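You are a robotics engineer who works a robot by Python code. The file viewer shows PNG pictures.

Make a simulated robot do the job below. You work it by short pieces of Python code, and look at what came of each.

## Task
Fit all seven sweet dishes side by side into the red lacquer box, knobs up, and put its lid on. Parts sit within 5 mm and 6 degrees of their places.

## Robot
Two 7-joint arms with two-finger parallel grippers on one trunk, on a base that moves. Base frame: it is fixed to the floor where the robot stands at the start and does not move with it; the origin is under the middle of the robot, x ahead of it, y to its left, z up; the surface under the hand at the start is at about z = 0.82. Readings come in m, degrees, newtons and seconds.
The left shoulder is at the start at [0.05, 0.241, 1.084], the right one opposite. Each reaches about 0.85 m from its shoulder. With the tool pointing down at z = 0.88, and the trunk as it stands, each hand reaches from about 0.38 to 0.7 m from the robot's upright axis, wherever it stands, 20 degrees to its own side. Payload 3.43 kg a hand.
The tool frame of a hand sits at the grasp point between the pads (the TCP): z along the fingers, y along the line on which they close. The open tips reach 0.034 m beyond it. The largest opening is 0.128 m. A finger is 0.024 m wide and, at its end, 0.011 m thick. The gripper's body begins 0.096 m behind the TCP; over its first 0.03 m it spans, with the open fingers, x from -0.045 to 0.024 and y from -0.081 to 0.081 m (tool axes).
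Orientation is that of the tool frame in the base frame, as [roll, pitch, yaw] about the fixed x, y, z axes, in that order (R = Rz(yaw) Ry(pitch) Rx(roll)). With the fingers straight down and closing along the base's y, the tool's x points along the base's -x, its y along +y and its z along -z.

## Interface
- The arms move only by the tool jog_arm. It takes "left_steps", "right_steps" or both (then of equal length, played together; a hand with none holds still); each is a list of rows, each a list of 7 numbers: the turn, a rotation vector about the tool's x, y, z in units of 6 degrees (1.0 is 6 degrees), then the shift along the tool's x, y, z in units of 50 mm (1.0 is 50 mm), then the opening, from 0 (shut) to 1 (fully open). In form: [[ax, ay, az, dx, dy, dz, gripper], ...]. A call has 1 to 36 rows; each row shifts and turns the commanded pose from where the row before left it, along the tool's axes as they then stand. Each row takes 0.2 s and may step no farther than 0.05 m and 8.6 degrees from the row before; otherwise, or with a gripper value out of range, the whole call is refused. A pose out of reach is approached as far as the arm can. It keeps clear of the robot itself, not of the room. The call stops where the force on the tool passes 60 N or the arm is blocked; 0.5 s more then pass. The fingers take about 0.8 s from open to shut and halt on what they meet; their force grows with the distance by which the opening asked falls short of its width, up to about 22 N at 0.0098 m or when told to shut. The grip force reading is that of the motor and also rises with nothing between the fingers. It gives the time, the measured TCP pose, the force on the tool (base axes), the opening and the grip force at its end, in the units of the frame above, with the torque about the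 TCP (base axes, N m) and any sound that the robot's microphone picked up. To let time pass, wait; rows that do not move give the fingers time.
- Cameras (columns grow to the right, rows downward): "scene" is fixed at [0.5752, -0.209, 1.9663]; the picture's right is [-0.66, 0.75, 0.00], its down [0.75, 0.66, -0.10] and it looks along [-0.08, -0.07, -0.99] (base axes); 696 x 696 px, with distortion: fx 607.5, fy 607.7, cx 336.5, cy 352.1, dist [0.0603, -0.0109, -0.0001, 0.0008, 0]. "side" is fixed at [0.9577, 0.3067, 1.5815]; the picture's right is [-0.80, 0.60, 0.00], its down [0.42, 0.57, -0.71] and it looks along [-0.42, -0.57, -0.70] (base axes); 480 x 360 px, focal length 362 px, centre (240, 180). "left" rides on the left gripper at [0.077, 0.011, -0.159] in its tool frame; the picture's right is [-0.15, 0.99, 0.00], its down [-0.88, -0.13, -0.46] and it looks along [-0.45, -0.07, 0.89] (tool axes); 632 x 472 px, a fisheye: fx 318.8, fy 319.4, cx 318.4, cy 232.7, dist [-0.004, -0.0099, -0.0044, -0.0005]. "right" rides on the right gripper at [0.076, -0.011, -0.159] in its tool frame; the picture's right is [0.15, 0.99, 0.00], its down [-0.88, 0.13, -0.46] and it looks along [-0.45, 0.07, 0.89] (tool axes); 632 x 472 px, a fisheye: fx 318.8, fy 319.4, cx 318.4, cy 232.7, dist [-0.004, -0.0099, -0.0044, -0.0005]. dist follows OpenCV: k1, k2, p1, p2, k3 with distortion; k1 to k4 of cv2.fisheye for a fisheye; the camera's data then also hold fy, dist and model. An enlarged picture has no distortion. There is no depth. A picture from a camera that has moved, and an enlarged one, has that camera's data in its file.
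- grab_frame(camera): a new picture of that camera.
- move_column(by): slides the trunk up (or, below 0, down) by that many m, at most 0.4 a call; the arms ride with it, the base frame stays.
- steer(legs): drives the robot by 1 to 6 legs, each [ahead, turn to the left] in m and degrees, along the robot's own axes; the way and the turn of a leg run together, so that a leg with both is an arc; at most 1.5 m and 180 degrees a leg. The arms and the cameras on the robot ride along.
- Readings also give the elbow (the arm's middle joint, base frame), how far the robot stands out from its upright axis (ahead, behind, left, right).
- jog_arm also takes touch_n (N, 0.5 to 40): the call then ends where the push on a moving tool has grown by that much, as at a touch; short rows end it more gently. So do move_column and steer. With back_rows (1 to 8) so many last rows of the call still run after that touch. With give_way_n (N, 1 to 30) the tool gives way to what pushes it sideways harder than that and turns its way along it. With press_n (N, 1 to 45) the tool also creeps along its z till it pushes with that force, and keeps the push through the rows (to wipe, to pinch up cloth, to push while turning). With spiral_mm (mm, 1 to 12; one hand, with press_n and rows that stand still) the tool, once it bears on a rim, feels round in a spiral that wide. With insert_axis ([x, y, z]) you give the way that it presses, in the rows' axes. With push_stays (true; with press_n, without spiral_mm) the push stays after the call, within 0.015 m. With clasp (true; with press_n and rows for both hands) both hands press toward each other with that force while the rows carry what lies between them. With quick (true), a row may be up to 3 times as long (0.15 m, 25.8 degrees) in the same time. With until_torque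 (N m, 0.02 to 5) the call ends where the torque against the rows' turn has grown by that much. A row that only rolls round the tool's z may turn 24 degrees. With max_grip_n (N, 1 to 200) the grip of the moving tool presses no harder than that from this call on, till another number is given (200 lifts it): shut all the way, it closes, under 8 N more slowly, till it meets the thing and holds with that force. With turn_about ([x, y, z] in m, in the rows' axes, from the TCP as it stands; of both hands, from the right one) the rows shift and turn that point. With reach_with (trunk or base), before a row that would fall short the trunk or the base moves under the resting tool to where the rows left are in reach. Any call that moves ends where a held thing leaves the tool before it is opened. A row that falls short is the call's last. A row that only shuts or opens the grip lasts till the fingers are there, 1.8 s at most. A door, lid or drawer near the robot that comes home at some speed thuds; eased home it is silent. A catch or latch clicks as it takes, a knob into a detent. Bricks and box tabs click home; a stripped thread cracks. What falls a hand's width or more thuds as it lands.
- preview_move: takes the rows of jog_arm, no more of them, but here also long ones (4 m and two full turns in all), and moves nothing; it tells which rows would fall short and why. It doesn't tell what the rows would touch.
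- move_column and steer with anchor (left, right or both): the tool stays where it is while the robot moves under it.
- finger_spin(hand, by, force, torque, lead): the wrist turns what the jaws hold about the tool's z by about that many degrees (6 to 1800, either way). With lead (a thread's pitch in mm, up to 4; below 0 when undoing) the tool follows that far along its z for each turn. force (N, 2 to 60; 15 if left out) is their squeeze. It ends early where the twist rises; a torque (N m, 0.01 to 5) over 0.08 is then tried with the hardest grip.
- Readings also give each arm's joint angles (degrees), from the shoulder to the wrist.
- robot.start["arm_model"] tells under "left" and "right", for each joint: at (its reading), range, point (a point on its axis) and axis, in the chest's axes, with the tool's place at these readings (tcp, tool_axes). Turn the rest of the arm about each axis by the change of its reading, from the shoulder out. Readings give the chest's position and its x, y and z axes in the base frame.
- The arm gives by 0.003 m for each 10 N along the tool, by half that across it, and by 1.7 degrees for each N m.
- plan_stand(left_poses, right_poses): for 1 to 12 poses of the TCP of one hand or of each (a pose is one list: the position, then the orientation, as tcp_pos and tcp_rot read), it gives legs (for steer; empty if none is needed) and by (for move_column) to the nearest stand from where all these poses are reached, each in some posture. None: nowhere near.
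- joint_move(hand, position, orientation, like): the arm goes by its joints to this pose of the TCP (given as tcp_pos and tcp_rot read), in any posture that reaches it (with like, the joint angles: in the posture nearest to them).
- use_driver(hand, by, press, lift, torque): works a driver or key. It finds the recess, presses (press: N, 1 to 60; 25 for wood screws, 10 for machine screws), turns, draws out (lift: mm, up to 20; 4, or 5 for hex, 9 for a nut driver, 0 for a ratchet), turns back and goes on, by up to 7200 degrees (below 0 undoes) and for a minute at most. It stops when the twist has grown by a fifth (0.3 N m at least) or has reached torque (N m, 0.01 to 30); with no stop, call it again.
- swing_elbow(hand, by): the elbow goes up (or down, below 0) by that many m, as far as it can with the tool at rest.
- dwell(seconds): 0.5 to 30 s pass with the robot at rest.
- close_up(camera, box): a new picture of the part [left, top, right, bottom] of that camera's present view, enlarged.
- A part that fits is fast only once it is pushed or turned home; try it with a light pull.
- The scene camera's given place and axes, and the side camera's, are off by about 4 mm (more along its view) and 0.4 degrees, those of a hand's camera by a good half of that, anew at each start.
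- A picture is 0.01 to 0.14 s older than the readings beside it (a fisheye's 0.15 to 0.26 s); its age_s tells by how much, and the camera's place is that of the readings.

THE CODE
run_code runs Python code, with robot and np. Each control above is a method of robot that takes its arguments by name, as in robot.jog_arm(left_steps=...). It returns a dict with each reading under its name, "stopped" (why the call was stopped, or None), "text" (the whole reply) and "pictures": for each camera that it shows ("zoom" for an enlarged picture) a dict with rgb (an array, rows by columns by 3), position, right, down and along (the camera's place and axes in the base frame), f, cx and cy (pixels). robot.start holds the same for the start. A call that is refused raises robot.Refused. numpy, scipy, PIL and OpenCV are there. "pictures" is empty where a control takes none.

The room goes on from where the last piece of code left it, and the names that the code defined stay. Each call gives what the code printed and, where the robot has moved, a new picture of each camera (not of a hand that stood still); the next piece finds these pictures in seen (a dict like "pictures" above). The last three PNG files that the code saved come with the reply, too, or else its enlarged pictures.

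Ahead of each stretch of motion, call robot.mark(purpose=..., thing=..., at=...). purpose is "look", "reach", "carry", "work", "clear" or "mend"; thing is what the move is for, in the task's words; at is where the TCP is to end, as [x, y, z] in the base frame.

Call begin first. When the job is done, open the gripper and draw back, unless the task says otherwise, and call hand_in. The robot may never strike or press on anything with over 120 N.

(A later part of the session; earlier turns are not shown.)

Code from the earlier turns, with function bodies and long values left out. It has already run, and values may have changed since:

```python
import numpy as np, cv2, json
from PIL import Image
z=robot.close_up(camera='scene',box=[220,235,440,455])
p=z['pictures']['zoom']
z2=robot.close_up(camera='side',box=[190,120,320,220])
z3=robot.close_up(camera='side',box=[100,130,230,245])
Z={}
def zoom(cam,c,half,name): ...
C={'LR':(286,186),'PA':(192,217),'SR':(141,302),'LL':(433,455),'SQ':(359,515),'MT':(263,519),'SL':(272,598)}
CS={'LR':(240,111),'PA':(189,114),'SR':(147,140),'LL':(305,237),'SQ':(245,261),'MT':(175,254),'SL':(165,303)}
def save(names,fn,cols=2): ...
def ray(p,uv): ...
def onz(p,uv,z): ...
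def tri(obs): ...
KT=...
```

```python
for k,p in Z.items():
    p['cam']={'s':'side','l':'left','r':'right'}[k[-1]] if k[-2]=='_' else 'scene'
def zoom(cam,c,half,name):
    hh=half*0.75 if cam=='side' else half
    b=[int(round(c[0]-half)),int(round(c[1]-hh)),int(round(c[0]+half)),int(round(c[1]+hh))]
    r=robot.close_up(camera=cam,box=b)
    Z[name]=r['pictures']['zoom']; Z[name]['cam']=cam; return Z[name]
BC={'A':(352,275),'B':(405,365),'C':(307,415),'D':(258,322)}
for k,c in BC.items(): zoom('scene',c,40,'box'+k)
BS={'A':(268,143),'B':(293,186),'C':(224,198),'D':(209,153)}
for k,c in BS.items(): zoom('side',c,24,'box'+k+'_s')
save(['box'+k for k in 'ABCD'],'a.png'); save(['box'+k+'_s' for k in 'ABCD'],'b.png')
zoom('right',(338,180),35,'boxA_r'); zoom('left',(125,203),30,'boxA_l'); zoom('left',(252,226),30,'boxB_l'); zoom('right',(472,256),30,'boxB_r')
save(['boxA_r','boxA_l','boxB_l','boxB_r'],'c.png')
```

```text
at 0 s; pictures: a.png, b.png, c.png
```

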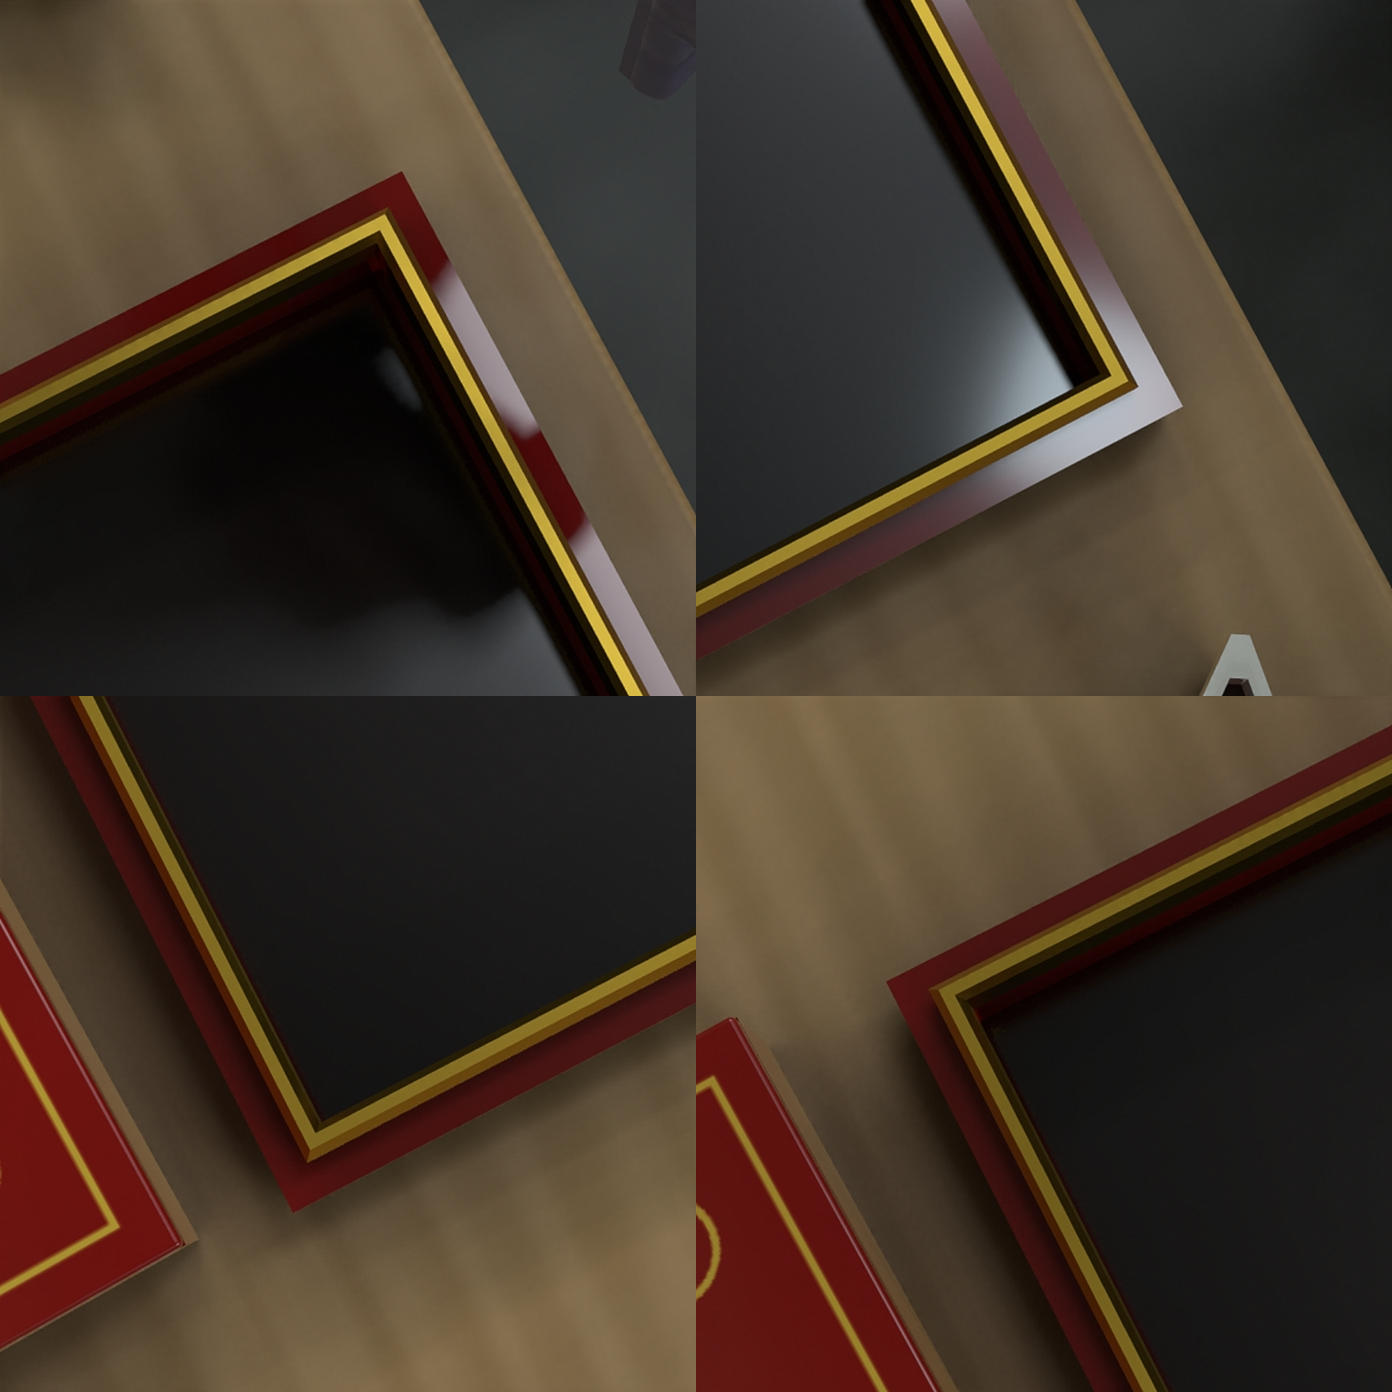

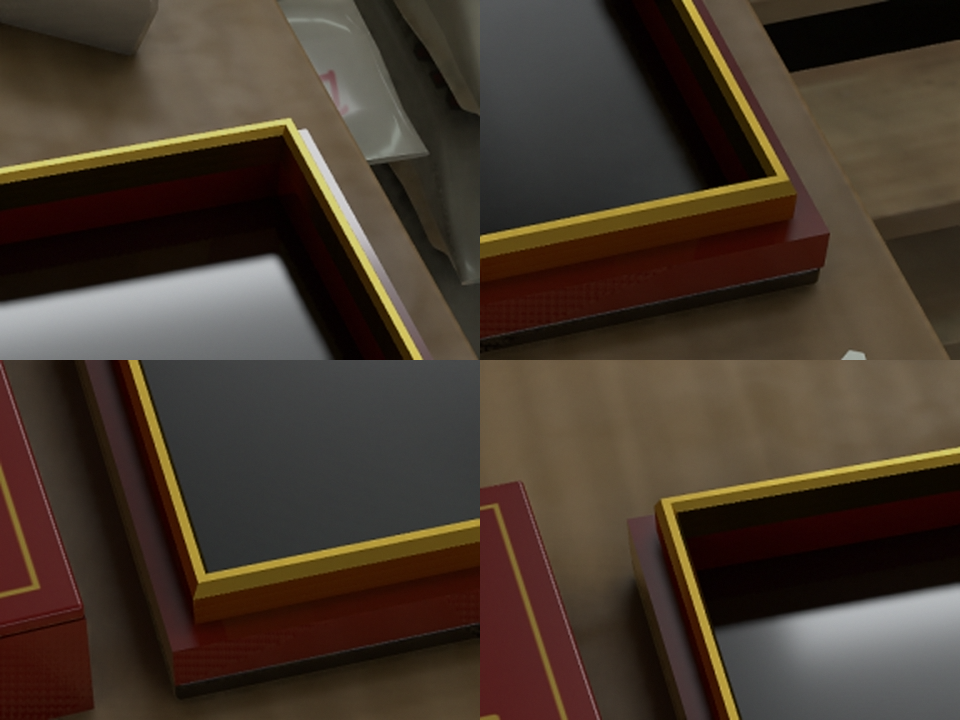

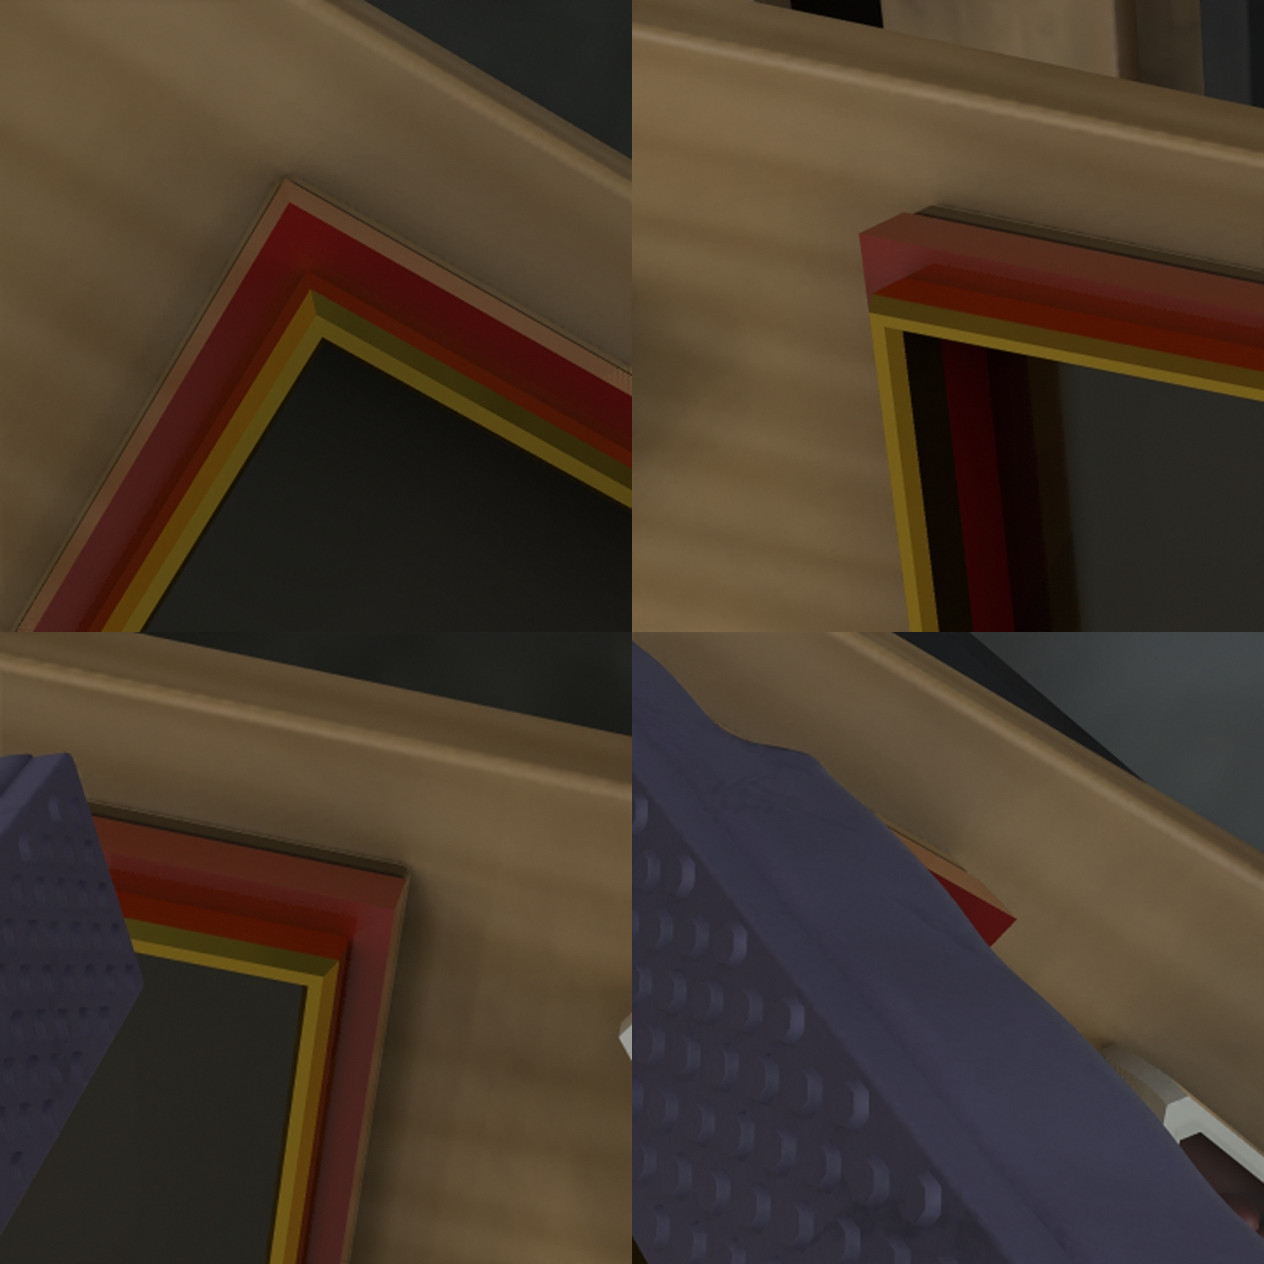

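```python
from scipy.optimize import least_squares
from scipy.spatial.transform import Rotation as Rot
CAL={c:np.zeros(6) for c in ['scene','side','left','right']}
def camRT(p,cal=None):
    c=(cal or CAL)[p['cam']]
    R=np.array([p['right'],p['down'],p['along']],float).T
    U,_,Vt=np.linalg.svd(R); R=U@Vt
    return R@Rot.from_rotvec(c[:3]).as_matrix(), np.array(p['position'])+R@c[3:]
def proj(p,X,cal=None):
    R,t=camRT(p,cal); X=np.atleast_2d(X); q=(X-t)@R
    if p.get('model')=='fisheye':
        K=np.array([[p['f'],0,p['cx']],[0,p['fy'],p['cy']],[0,0,1]])
        return cv2.fisheye.projectPoints(q[None].astype(float),np.zeros(3),np.zeros(3),K,np.array(p['dist'],float))[0][0]
    if 'dist' in p:
        K=np.array([[p['f'],0,p['cx']],[0,p['fy'],p['cy']],[0,0,1]])
        return cv2.projectPoints(q.astype(float),np.zeros(3),np.zeros(3),K,np.array(p['dist'],float))[0][:,0]
    return np.c_[q[:,0]/q[:,2]*p['f']+p['cx'],q[:,1]/q[:,2]*p['f']+p['cy']]
def cor(p):
    R,t=camRT(p); q=dict(p); q.update(right=R[:,0],down=R[:,1],along=R[:,2],position=t); return q
def R2(a): a=np.radians(a); return np.array([[np.cos(a),-np.sin(a)],[np.sin(a),np.cos(a)]])
OBS=[]
for k,(a,b) in KT.items(): OBS+=[(k,'k'+k,a),(k+'_s','k'+k,b)]
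OBS+=[('LR_r','kLR',(322,361)),('LL_l','kLL',(295,987-632)),('LR_l','kLR',(307,235)),('LR_l','kPA',(334,426))]
OBS+=[('boxA','iA',(380,231)),('boxB','iB',(1111-696,375)),('boxC','iC',(316,1133-696)),('boxD','iD',(956-696,995-696)),
('boxA_s','iA',(285,126)),('boxB_s','iB',(774-480,176)),('boxC_s','iC',(205,573-360)),('boxD_s','iD',(673-480,505-360)),
('boxA_r','iA',(322,337)),('boxA_l','iA',(903-632,331)),('boxB_l','iB',(307,986-632)),
('boxA','pA',(402,171)),('boxB','pB',(1183-696,406)),('boxC','pC',(294,1213-696)),('boxD','pD',(887-696,982-696)),
('boxA_s','pA',(307,129)),('boxB_s','pB',(829-480,233)),('boxC_s','pC',(173,652-360)),('boxD_s','pD',(627-480,519-360)),
('boxA_r','pA',(289,203)),('boxB_r','pB',(1017-632,919-632)),('boxA_l','pA',(860-632,235)),('boxB_l','pB',(395,908-632)),
('lid','lA',(1106-696,815-696)),('lid','lD',(808-696,979-696)),('lid','lC',(966-696,1278-696)),('lid','lB',(1267-696,1108-696)),
('lid_s','lA',(286,84)),('lid_s','lD',(98,121)),('lid_s','lC',(114,258)),('lid_s','lB',(323,212)),('lid','lK',(1026-696,1043-696)),('lid_s','lK',(202,145))]
names=list(KT); SG={'A':(-1,-1),'B':(-1,1),'C':(1,1),'D':(1,-1)}
cams=['scene','side','left','right']
def unpack(x):
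    cal={c:x[6*i:6*i+6] for i,c in enumerate(cams)}; y=x[24:]
    P={}
    for i,k in enumerate(names): P['k'+k]=np.r_[y[2*i:2*i+2],y[14]]
    bx,by,ba,hi,zi,hp,zp=y[15:22]; lx,ly,la,hl,zl,zk=y[22:28]
    for k,s in SG.items():
        P['i'+k]=np.r_[np.array([bx,by])+R2(ba)@np.array(s)*hi,zi]
        P['p'+k]=np.r_[np.array([bx,by])+R2(ba)@np.array(s)*hp,zp]
        P['l'+k]=np.r_[np.array([lx,ly])+R2(la)@np.array(s)*hl,zl]
    P['lK']=np.array([lx,ly,zk])
    return cal,P
sig={'scene':np.r_[[np.radians(.4)]*3,.004,.004,.008],'side':np.r_[[np.radians(.4)]*3,.004,.004,.008],'left':np.r_[[np.radians(.25)]*3,.002,.002,.003],'right':np.r_[[np.radians(.25)]*3,.002,.002,.003]}
def res(x):
    cal,P=unpack(x); r=[]
    for pic,pt,uv in OBS: r+=list((proj(Z[pic],P[pt],cal)[0]-uv)/1.0)
    for c in cams: r+=list(cal[c]/sig[c])
    return np.array(r)
x0=np.r_[np.zeros(24),np.concatenate([tri([(Z[k],a),(Z[k+'_s'],b)])[0][:2] for k,(a,b) in KT.items()]),.88,.48,-.3,-20,.105,.86,.12,.84,.75,-.4,-20,.09,.87,.9]
s=least_squares(res,x0,x_scale='jac'); cal,P=unpack(s.x); CAL.update(cal); X1=s.x
cov=np.linalg.inv(s.jac.T@s.jac)
print(s.cost); 
for c in cams: print(c,np.degrees(cal[c][:3]),cal[c][3:])
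print(s.x[24:]); print(np.sqrt(np.diag(cov))[24:])
for o,r in zip(OBS,s.fun[:2*len(OBS)].reshape(-1,2)):
    if np.abs(r).max()>1: print(o,r)
```

```text
67.2895911291288
scene [ 0.5063  0.0042 -0.083 ] [ 0.0017 -0.001   0.0077]
side [-0.139  -0.1576 -0.1608] [-0.0034  0.003   0.002 ]
left [-0.232  -0.027   0.0369] [-0.     -0.0008 -0.0039]
right [-0.044  -0.0082  0.051 ] [-0.0003  0.0008  0.0013]
[  0.3197  -0.5733   0.4688  -0.6649   0.6519  -0.6188   0.5123  -0.0361   0.6709  -0.0684   0.7902  -0.1752   0.8753  -0.0873   0.8615   0.474
  -0.3123 -21.0294   0.1119   0.8507   0.1248   0.8377   0.7315  -0.4115 -19.0088   0.0875   0.8574   0.8814]
[0.0019 0.0023 0.0021 0.0026 0.0025 0.0025 0.0019 0.0017 0.0023 0.0018 0.0027 0.0018 0.003  0.002  0.0025 0.0018 0.0015 0.1318 0.0005 0.0025 0.0006
 0.0026 0.0026 0.0019 0.1696 0.0004 0.0026 0.0027]
('LL', 'kLL', (341, 375)) [0.7151 1.0624]
('LL_l', 'kLL', (295, 355)) [-1.4393 -0.26  ]
('LR_l', 'kLR', (307, 235)) [1.2784 0.4975]
('boxA', 'iA', (380, 231)) [-0.943   1.7836]
('boxB', 'iB', (415, 375)) [-1.6413  0.0085]
('boxC', 'iC', (316, 437)) [ 0.5609 -2.1413]
('boxD', 'iD', (260, 299)) [1.8679 1.4374]
('boxA_s', 'iA', (285, 126)) [-0.2664  1.0781]
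('boxC_s', 'iC', (205, 213)) [1.1916 1.4556]
('boxA_l', 'iA', (271, 331)) [-6.4484 -1.5645]
('boxB_l', 'iB', (307, 354)) [ 1.3526 -1.4326]
('boxA', 'pA', (402, 171)) [ 0.2603 -1.1216]
('boxB', 'pB', (487, 406)) [1.0594 0.0299]
('boxD', 'pD', (191, 286)) [-1.092  -0.6653]
('boxC_s', 'pC', (173, 292)) [-0.9442 -1.1793]
('boxA_l', 'pA', (228, 235)) [4.8667 1.1811]
('boxB_l', 'pB', (395, 276)) [0.5059 1.5651]
('lid_s', 'lD', (98, 121)) [ 1.3848 -0.4441]
at 0 s; pictures: none, as the robot has not moved
```

```python
OBS=[o for o in OBS if not (o[0]=='boxA_l' and o[1]=='iA')]
s=least_squares(res,X1,x_scale='jac'); cal,P=unpack(s.x); CAL.update(cal); X1=s.x
print(s.cost)
for c in cams: print(c,np.degrees(cal[c][:3]),cal[c][3:])
print(s.x[24:])
def T(*obs): 
    X,r=tri([(cor(Z[k]),uv) for k,uv in obs]); return X,np.array(r)
print('LR tip1',T(('LR',(233,70)),('LR_s',(222,79)),('LR_r',(90,166))))
print('LR tip2',T(('LR',(583,580)),('LR_s',(356,262)),('LR_r',(594,373))))
print('LL tip1',T(('LL',(1014-696,714-696)),('LL_s',(248,378-360)),('LL_l',(66,804-632))))
print('LL tip2',T(('LL',(1250-696,1352-696)),('LL_s',(359,704-360)),('LL_l',(572,970-632))))
print('LR knob base',T(('LR',(318,376)),('LR_s',(233,176)),('LR_r',(336,353))))
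print('LR bottom tip2',T(('LR',(568,595)),('LR_s',(346,295))))
print('table corner',T(('LR_s',(329,83)),('LR_l',(111,25))))
def rect(p,z,c,half,res_=0.0003):
    n=int(2*half/res_); g=(np.arange(n)+.5-n/2)*res_
    Xg,Yg=np.meshgrid(c[0]+g,c[1]-g)
    uv=proj(p,np.c_[Xg.ravel(),Yg.ravel(),np.full(Xg.size,z)]).astype(np.float32)
    return cv2.remap(p['rgb'],uv[:,0].reshape(n,n),uv[:,1].reshape(n,n),cv2.INTER_LINEAR)
zoom('side',(163,298),20,'SLk_s'); zoom('side',(245,268),20,'SQk_s'); zoom('side',(154,180),20,'lidk_s'); zoom('side',(120,225),20,'lidc_s')
save([cv2.resize(Z[k]['rgb'],None,fx=1.5,fy=1.5,interpolation=cv2.INTER_CUBIC) for k in ['SLk_s','SQk_s','lidk_s','lidc_s']],'a.png')
zoom('right',(205,195),45,'f1_r'); zoom('right',(425,222),45,'f2_r'); zoom('left',(212,225),45,'f1_l'); zoom('left',(428,195),45,'f2_l')
save(['f1_r','f2_r','f1_l','f2_l'],'b.png')
```

```text
15.365760305690475
scene [ 0.486   0.0148 -0.1392] [ 0.0016 -0.0022  0.0067]
side [-0.1448 -0.1727 -0.2205] [-0.0028  0.0015  0.0014]
left [-0.2298 -0.2361 -0.0128] [ 0.0007 -0.0007 -0.0019]
right [-0.0531 -0.0028  0.0028] [-0.0006  0.0009  0.0004]
[  0.3196  -0.5737   0.4686  -0.6651   0.6516  -0.619    0.5113  -0.0367   0.6701  -0.0686   0.7895  -0.1753   0.8746  -0.0873   0.8626   0.4734
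  -0.3126 -20.976    0.1121   0.8526   0.1247   0.8388   0.731   -0.4116 -18.9546   0.0875   0.8587   0.8827]
LR tip1 (array([ 0.2603, -0.6662,  0.8447]), array([0.0004, 0.0003, 0.0003]))
LR tip2 (array([ 0.3129, -0.4641,  0.8451]), array([0.0003, 0.0006, 0.0005]))
LL tip1 (array([ 0.4309, -0.111 ,  0.8447]), array([0.0004, 0.0003, 0.0002]))
LL tip2 (array([0.532 , 0.0714, 0.8441]), array([0.0005, 0.0003, 0.0003]))
LR knob base (array([ 0.3196, -0.5742,  0.8463]), array([0.0003, 0.0005, 0.0008]))
LR bottom tip2 (array([ 0.3144, -0.4702,  0.8192]), array([0.0003, 0.0003]))
table corner (array([ 0.1818, -0.6566,  0.818 ]), array([0.0002, 0.0002]))
at 0 s; pictures: a.png, b.png
```

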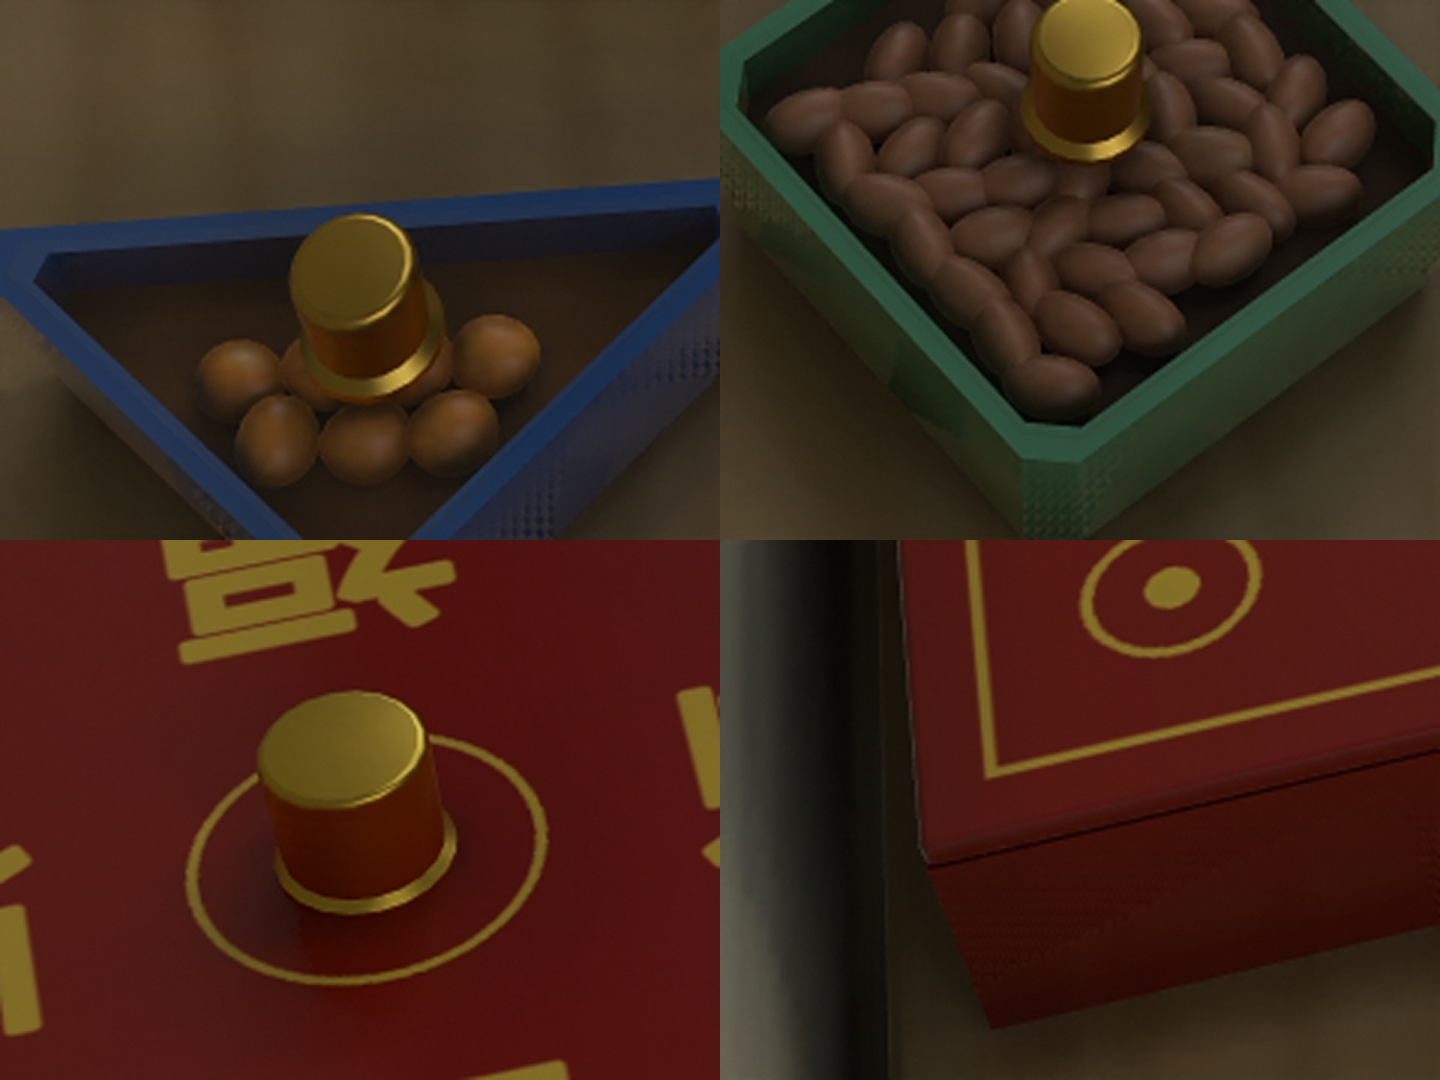

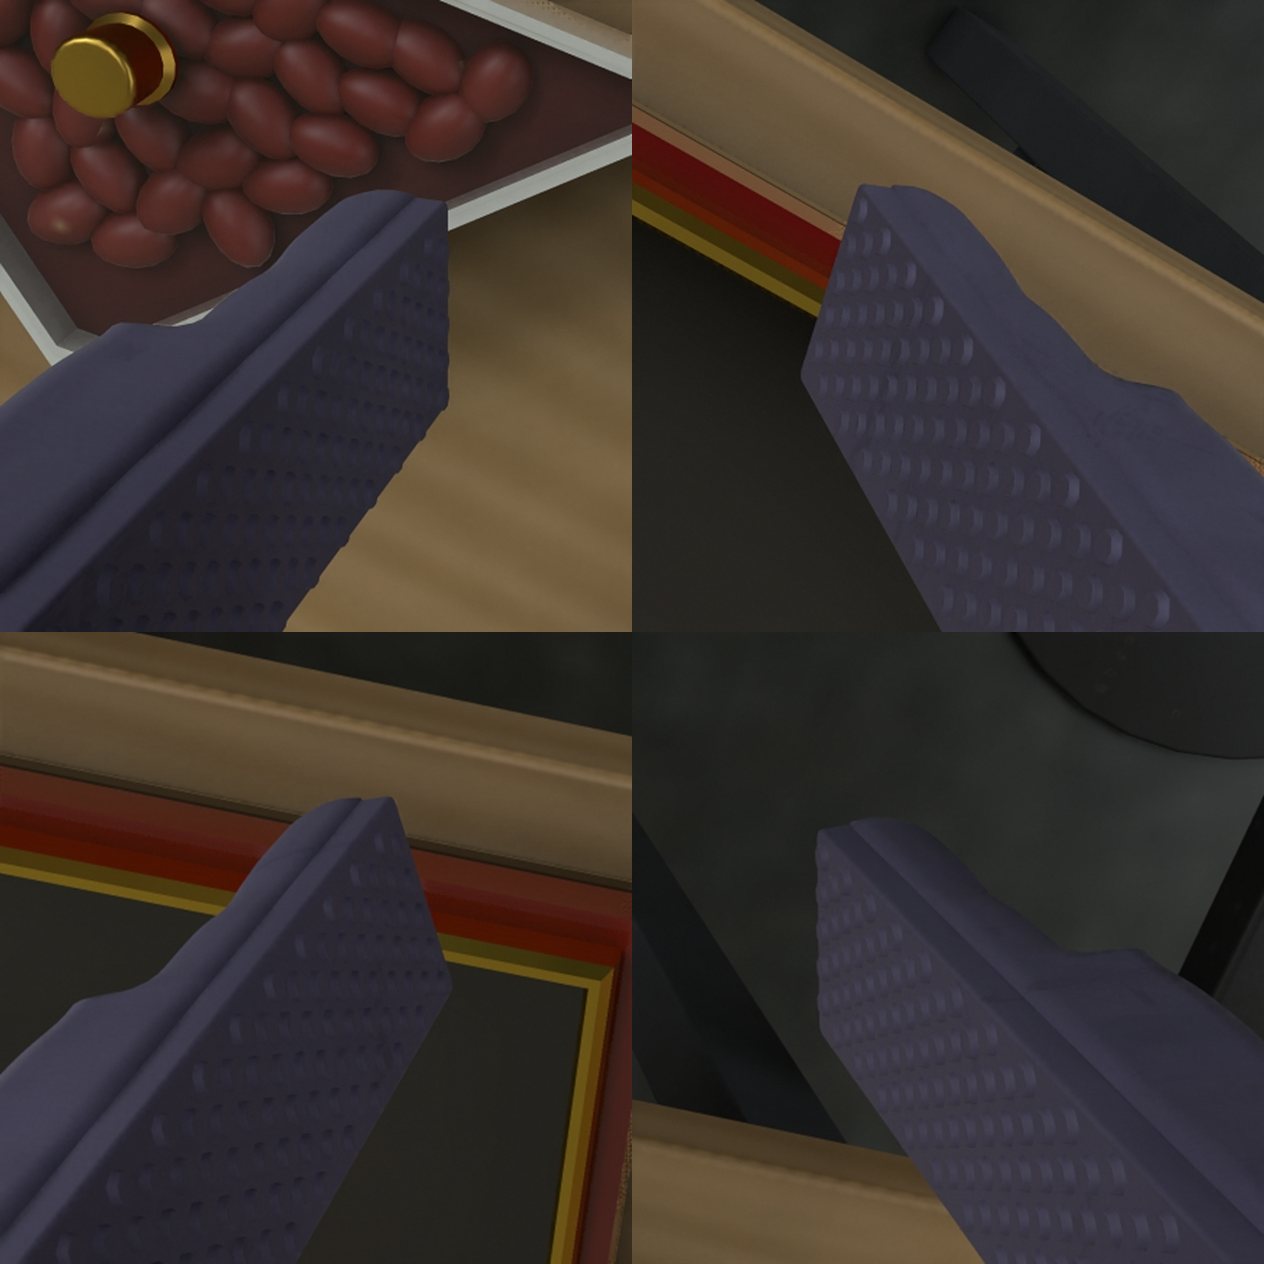

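```python
S0=robot.start
def toolRT(st,h): return Rot.from_euler('xyz',st[h+'_tcp_rot'],degrees=True).as_matrix(),np.array(st[h+'_tcp_pos'])
FT=[('f1_r',(447,202),(1,-1)),('f1_r',(447,407),(-1,-1)),('f2_r',(861-632,183),(1,1)),('f2_r',(800-632,377),(-1,1)),
('f1_l',(392,796-632),(1,-1)),('f1_l',(452,988-632),(-1,-1)),('f2_l',(818-632,831-632),(1,1)),('f2_l',(821-632,1033-632),(-1,1))]
for k,uv,sg in FT:
    h=Z[k]['cam'];R,t=toolRT(S0,h)
    out=[]
    for p in (Z[k],cor(Z[k])):
        o,d=ray(p,uv); o=R.T@(o-t); d=R.T@d; out.append(o+d*(0.034-o[2])/d[2])
    print(k,sg,out, o)
# edges
def sample(img,uv):
    uv=uv.astype(np.float32); return cv2.remap(img.astype(np.float32),uv[...,0],uv[...,1],cv2.INTER_LINEAR)
RAW={'LR':[(231,58),(131,501),(594,587)],'PA':[(1097-696,103),(950-696,279),(984-696,600),(1133-696,421)],'SR':[(412,897-696),(208,1167-696),(443,1131-696)],
'LL':[(1014-696,699-696),(810-696,1146-696),(1260-696,1362-696)],'SQ':[(328,168),(173,365),(366,525),(521,326)],'MT':[(1212-696,153),(843-696,495),(1193-696,511)],'SL':[(513,940-696),(178,1041-696),(393,1159-696)]}
ZR=0.8446
ims=[]
POLY={}
for k,pts in RAW.items():
    V=np.array([onz(cor(Z[k]),uv,ZR)[:2] for uv in pts]); POLY[k]=V
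    print(k,V.ravel(),[round(np.linalg.norm(V[i]-V[i-1])*1000,1) for i in range(len(V))],[round(np.degrees(np.arctan2(*(V[i]-V[i-1])[::-1])),1) for i in range(len(V))],'cent-knob',(V.mean(0)-P['k'+k][:2])*1000)
```

```text
f1_r (1, -1) [array([ 0.0125, -0.0651,  0.034 ]), array([ 0.0113, -0.0656,  0.034 ])] [ 0.076  -0.011  -0.1592]
f1_r (-1, -1) [array([-0.0112, -0.0651,  0.034 ]), array([-0.0124, -0.0656,  0.034 ])] [ 0.076  -0.011  -0.1592]
f2_r (1, 1) [array([0.0126, 0.0635, 0.034 ]), array([0.0113, 0.0631, 0.034 ])] [ 0.076  -0.011  -0.1592]
f2_r (-1, 1) [array([-0.0108,  0.0634,  0.034 ]), array([-0.0121,  0.063 ,  0.034 ])] [ 0.076  -0.011  -0.1592]
f1_l (1, -1) [array([ 0.013 , -0.0638,  0.034 ]), array([ 0.0132, -0.0646,  0.034 ])] [ 0.0789  0.0136 -0.1626]
f1_l (-1, -1) [array([-0.0103, -0.0639,  0.034 ]), array([-0.0103, -0.0648,  0.034 ])] [ 0.0789  0.0136 -0.1626]
f2_l (1, 1) [array([0.0129, 0.0646, 0.034 ]), array([0.0131, 0.0649, 0.034 ])] [ 0.0789  0.0136 -0.1626]
f2_l (-1, 1) [array([-0.0104,  0.0646,  0.034 ]), array([-0.0104,  0.065 ,  0.034 ])] [ 0.0789  0.0136 -0.1626]
LR [ 0.2574 -0.6691  0.3909 -0.5917  0.3123 -0.4597] [np.float64(216.5), np.float64(154.3), np.float64(153.6)] [np.float64(-104.7), np.float64(30.1), np.float64(120.8)] cent-knob [0.6303 0.1594]
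PA [ 0.3959 -0.7084  0.4711 -0.7035  0.5416 -0.6222  0.4664 -0.6267] [np.float64(107.9), np.float64(75.4), np.float64(107.6), np.float64(75.3)] [np.float64(-130.8), np.float64(3.7), np.float64(49.1), np.float64(-176.6)] cent-knob [ 0.1068 -0.0587]
SR [ 0.6001 -0.6424  0.707  -0.6305  0.6489 -0.5825] [np.float64(77.2), np.float64(107.5), np.float64(75.4)] [np.float64(-129.1), np.float64(6.3), np.float64(140.4)] cent-knob [0.4477 0.5686]
LL [ 0.4275 -0.1145  0.5746 -0.0717  0.532   0.0751] [np.float64(216.5), np.float64(153.2), np.float64(152.8)] [np.float64(-118.9), np.float64(16.2), np.float64(106.2)] cent-knob [ 0.0483 -0.3491]
SQ [ 0.6334 -0.1087  0.7099 -0.105   0.7064 -0.0289  0.6298 -0.0325] [np.float64(76.3), np.float64(76.5), np.float64(76.2), np.float64(76.6)] [np.float64(-87.3), np.float64(2.8), np.float64(92.6), np.float64(-177.3)] cent-knob [-0.1893 -0.1855]
MT [ 0.711  -0.1925  0.8625 -0.2082  0.7949 -0.1247] [np.float64(107.9), np.float64(152.3), np.float64(107.4)] [np.float64(-141.0), np.float64(-5.9), np.float64(129.0)] cent-knob [-0.024   0.1354]
SL [ 0.8212 -0.0727  0.9105 -0.1288  0.8927 -0.0571] [np.float64(73.2), np.float64(105.4), np.float64(73.9)] [np.float64(-167.7), np.float64(-32.2), np.float64(103.9)] cent-knob [0.2267 1.1239]
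at 0 s; pictures: none, as the robot has not moved
```

```python
def bright(im,g=0.45): return (255*(im/255.)**g).astype(np.uint8)
def crop(k,c,h,f,g=1):
    im=Z[k]['rgb'][c[1]-h:c[1]+h,c[0]-h:c[0]+h]; return cv2.resize(bright(im,g),None,fx=f,fy=f,interpolation=cv2.INTER_CUBIC)
save([crop('boxA',(375,260),80,4,.45),crop('boxD',(280,320),80,4,.45),crop('boxA_s',(280,185),80,4,.45),crop('boxB',(400,370),80,4,.45)],'a.png')
```

```text
at 0 s; pictures: a.png
```

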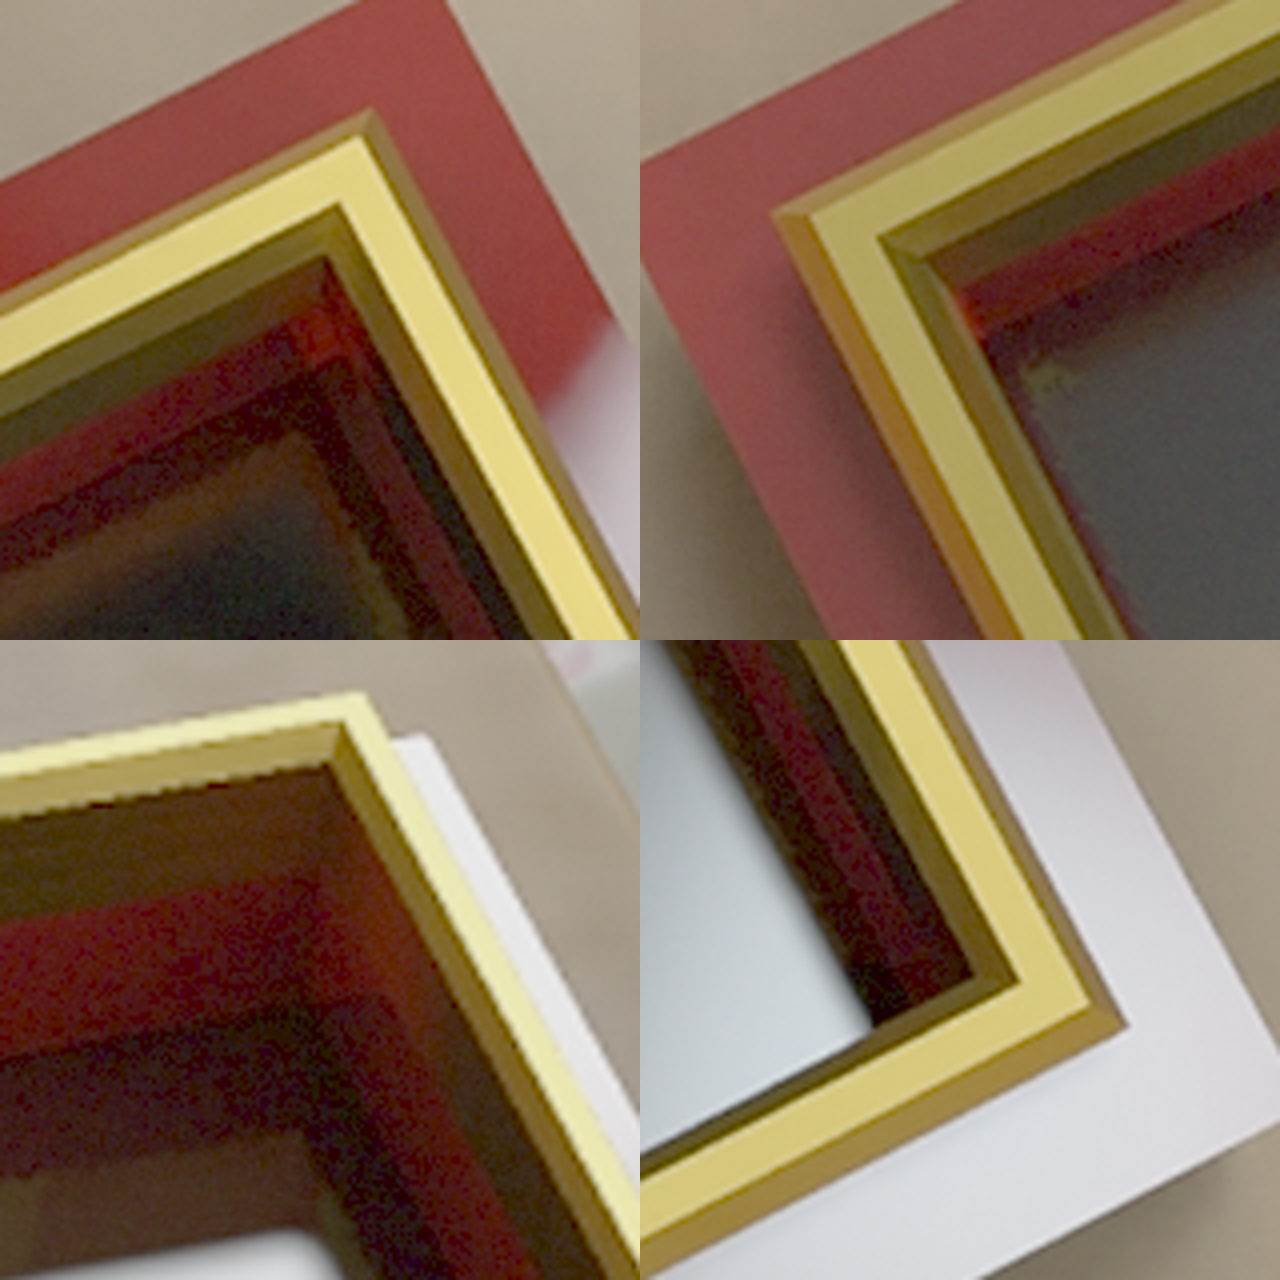

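```python
bx,by,ba=X1[24+15:24+18]
def inbox(X): return np.r_[R2(-ba)@(X[:2]-[bx,by]),X[2]]
def cp(c,xy): return (c[0]-80+(xy[0]+.5)/4-.5,c[1]-80+(xy[1]+.5)/4-.5)
for nm,a,b in [('top in',(340,202),(344,720-640)),('chamf in',(326,256),(331,764-640)),('top out',(361,134),(362,690-640)),('floor',(318,362),(326,1003-640))]:
    X,r=T(('boxA',cp((375,260),a)),('boxA_s',cp((280,185),b))); print(nm,inbox(X),r)
X,r=T(('boxB',cp((400,370),(1130-640,1026-640))),('boxB_s',(796-480,194))); print('chamf out',inbox(X),r)
# edge fit
def edgepts(p,A,B,w=0.0015,n=30,m=0.012,zf=None):
    # outline A->B (3D, ccw); returns 3D points of the strongest colour step
    L=np.linalg.norm(B-A); d=(B-A)/L; nrm=np.array([d[1],-d[0],0])
    ts=np.linspace(m,L-m,n); ss=np.arange(-w,w+1e-9,0.00005)
    G=A+ts[:,None,None]*d+ss[None,:,None]*nrm
    uv=proj(p,G.reshape(-1,3)).reshape(n,-1,2)
    I=sample(p['rgb'],uv)
    from scipy.ndimage import gaussian_filter1d as gf
    g=np.linalg.norm(gf(I,4,axis=1,order=1,mode='nearest'),axis=2)
    j=g.argmax(1); return G[np.arange(n),j],g.max(1)
def fitline(Q):
    keep=np.ones(len(Q),bool)
    for _ in range(4):
        c=Q[keep].mean(0); d=np.linalg.svd(Q[keep]-c)[2][0]; e=(Q-c)@np.array([d[1],-d[0]]); keep=np.abs(e)<max(2*np.median(np.abs(e)),0.00012)
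    return c,d,e[keep].std()
def isect(l1,l2):
    t=np.linalg.solve(np.c_[l1[1],-l2[1]],l2[0]-l1[0]); return l1[0]+t[0]*l1[1]
POLY2={}
for k,V in POLY.items():
    n=len(V); Ls=[fitline(edgepts(Z[k],np.r_[V[i],ZR],np.r_[V[(i+1)%n],ZR],w=0.0012)[0][:,:2]) for i in range(n)]
    V=np.array([isect(Ls[i-1],Ls[i]) for i in range(n)]); POLY2[k]=V
    print(k,np.round([np.linalg.norm(V[i]-V[i-1])*1000 for i in range(n)],1),np.round([np.degrees(np.arctan2(*(V[i]-V[i-1])[::-1])) for i in range(n)],1),'cent-knob',(V.mean(0)-P['k'+k][:2])*1000,np.round([l[2]*1000 for l in Ls],2))
print([onz(cor(Z['lid']),uv,0.8575) for uv in [(1136-696,720-696),(715-696,951-696),(938-696,1378-696),(1364-696,1137-696)]])
```

```text
top in [-0.1122 -0.1122  0.8529] [0.0001 0.0001]
chamf in [-0.1107 -0.1105  0.85  ] [0.0001 0.0001]
top out [-0.1148 -0.1149  0.8534] [0. 0.]
floor [-0.1117 -0.1109  0.8247] [0.0005 0.0005]
chamf out [-0.1168  0.1167  0.8488] [0.0001 0.0001]
LR [217.6 153.8 153.8] [-104.6   30.4  120.4] cent-knob [ 0.2129 -0.3278] [0.03 0.03 0.02]
PA [108.6  76.2 108.5  76.2] [-130.7    4.3   49.3 -175.7] cent-knob [ 0.0772 -0.1838] [0.03 0.02 0.02 0.03]
SR [ 79.1 105.1  74.5] [-128.3    6.7  138. ] cent-knob [-0.0539  0.6144] [0.02 0.52 0.04]
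LL [217.2 153.6 153.4] [-119.    16.1  106.1] cent-knob [ 0.2702 -0.3533] [0.03 0.03 0.02]
SQ [77.1 77.  77.1 77. ] [ -87.1    2.9   92.9 -177. ] cent-knob [-0.0823 -0.3403] [0.03 0.02 0.03 0.03]
MT [108.3 153.3 108.5] [-140.9   -5.9  129.2] cent-knob [ 0.0597 -0.1264] [0.02 0.03 0.05]
SL [ 72.  102.1  72.1] [-167.   -31.9  103.3] cent-knob [1.2561 1.4058] [0.04 0.02 0.03]
[array([ 0.5727, -0.4884,  0.8575]), array([ 0.807 , -0.5694,  0.8575]), array([ 0.888 , -0.3338,  0.8575]), array([ 0.6543, -0.2532,  0.8575])]
at 0 s; pictures: none, as the robot has not moved
```

```python
zoom('scene',(560,270),135,'body'); zoom('side',(380,215),100,'body_s'); zoom('side',(400,130),80,'body2_s'); zoom('side',(370,290),90,'body3_s')
save(['body'],'a.png',1); save([cv2.resize(bright(Z[k]['rgb'],.7),None,fx=1.4,fy=1.4) for k in ['body_s','body2_s','body3_s']],'b.png')
save([bright(S0['pictures'][k]['rgb'],.7) for k in ['left','right']],'c.png')
print('table corners',[onz(cor(dict(S0['pictures']['scene'],cam='scene')),uv,0.8185) for uv in [(299,119),(511,514),(237,665),(36,244)]])
def pose(xy,yaw,z=0.883): return [float(xy[0]),float(xy[1]),z,180,0,yaw]
r=robot.plan_stand(left_poses=[pose(P['k'+k],160) for k in ['LL','SQ','MT','SL']]+[pose((bx,by),130)],right_poses=[pose(P['k'+k],160) for k in ['LR','PA','SR']]+[pose((bx,by),180),pose(P['lK'],180)])
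print(r)
```

```text
table corners [array([ 0.1818, -0.6535,  0.8185]), array([0.4872, 0.1402, 0.8185]), array([ 1.0073, -0.0573,  0.8185]), array([ 0.7008, -0.8582,  0.8185])]
{'stopped': None, 'text': 'legs: None\nby: None', 'legs': None, 'by': None, 'pictures': {}}
at 0 s; pictures: scene, side, a.png, b.png, c.png
```

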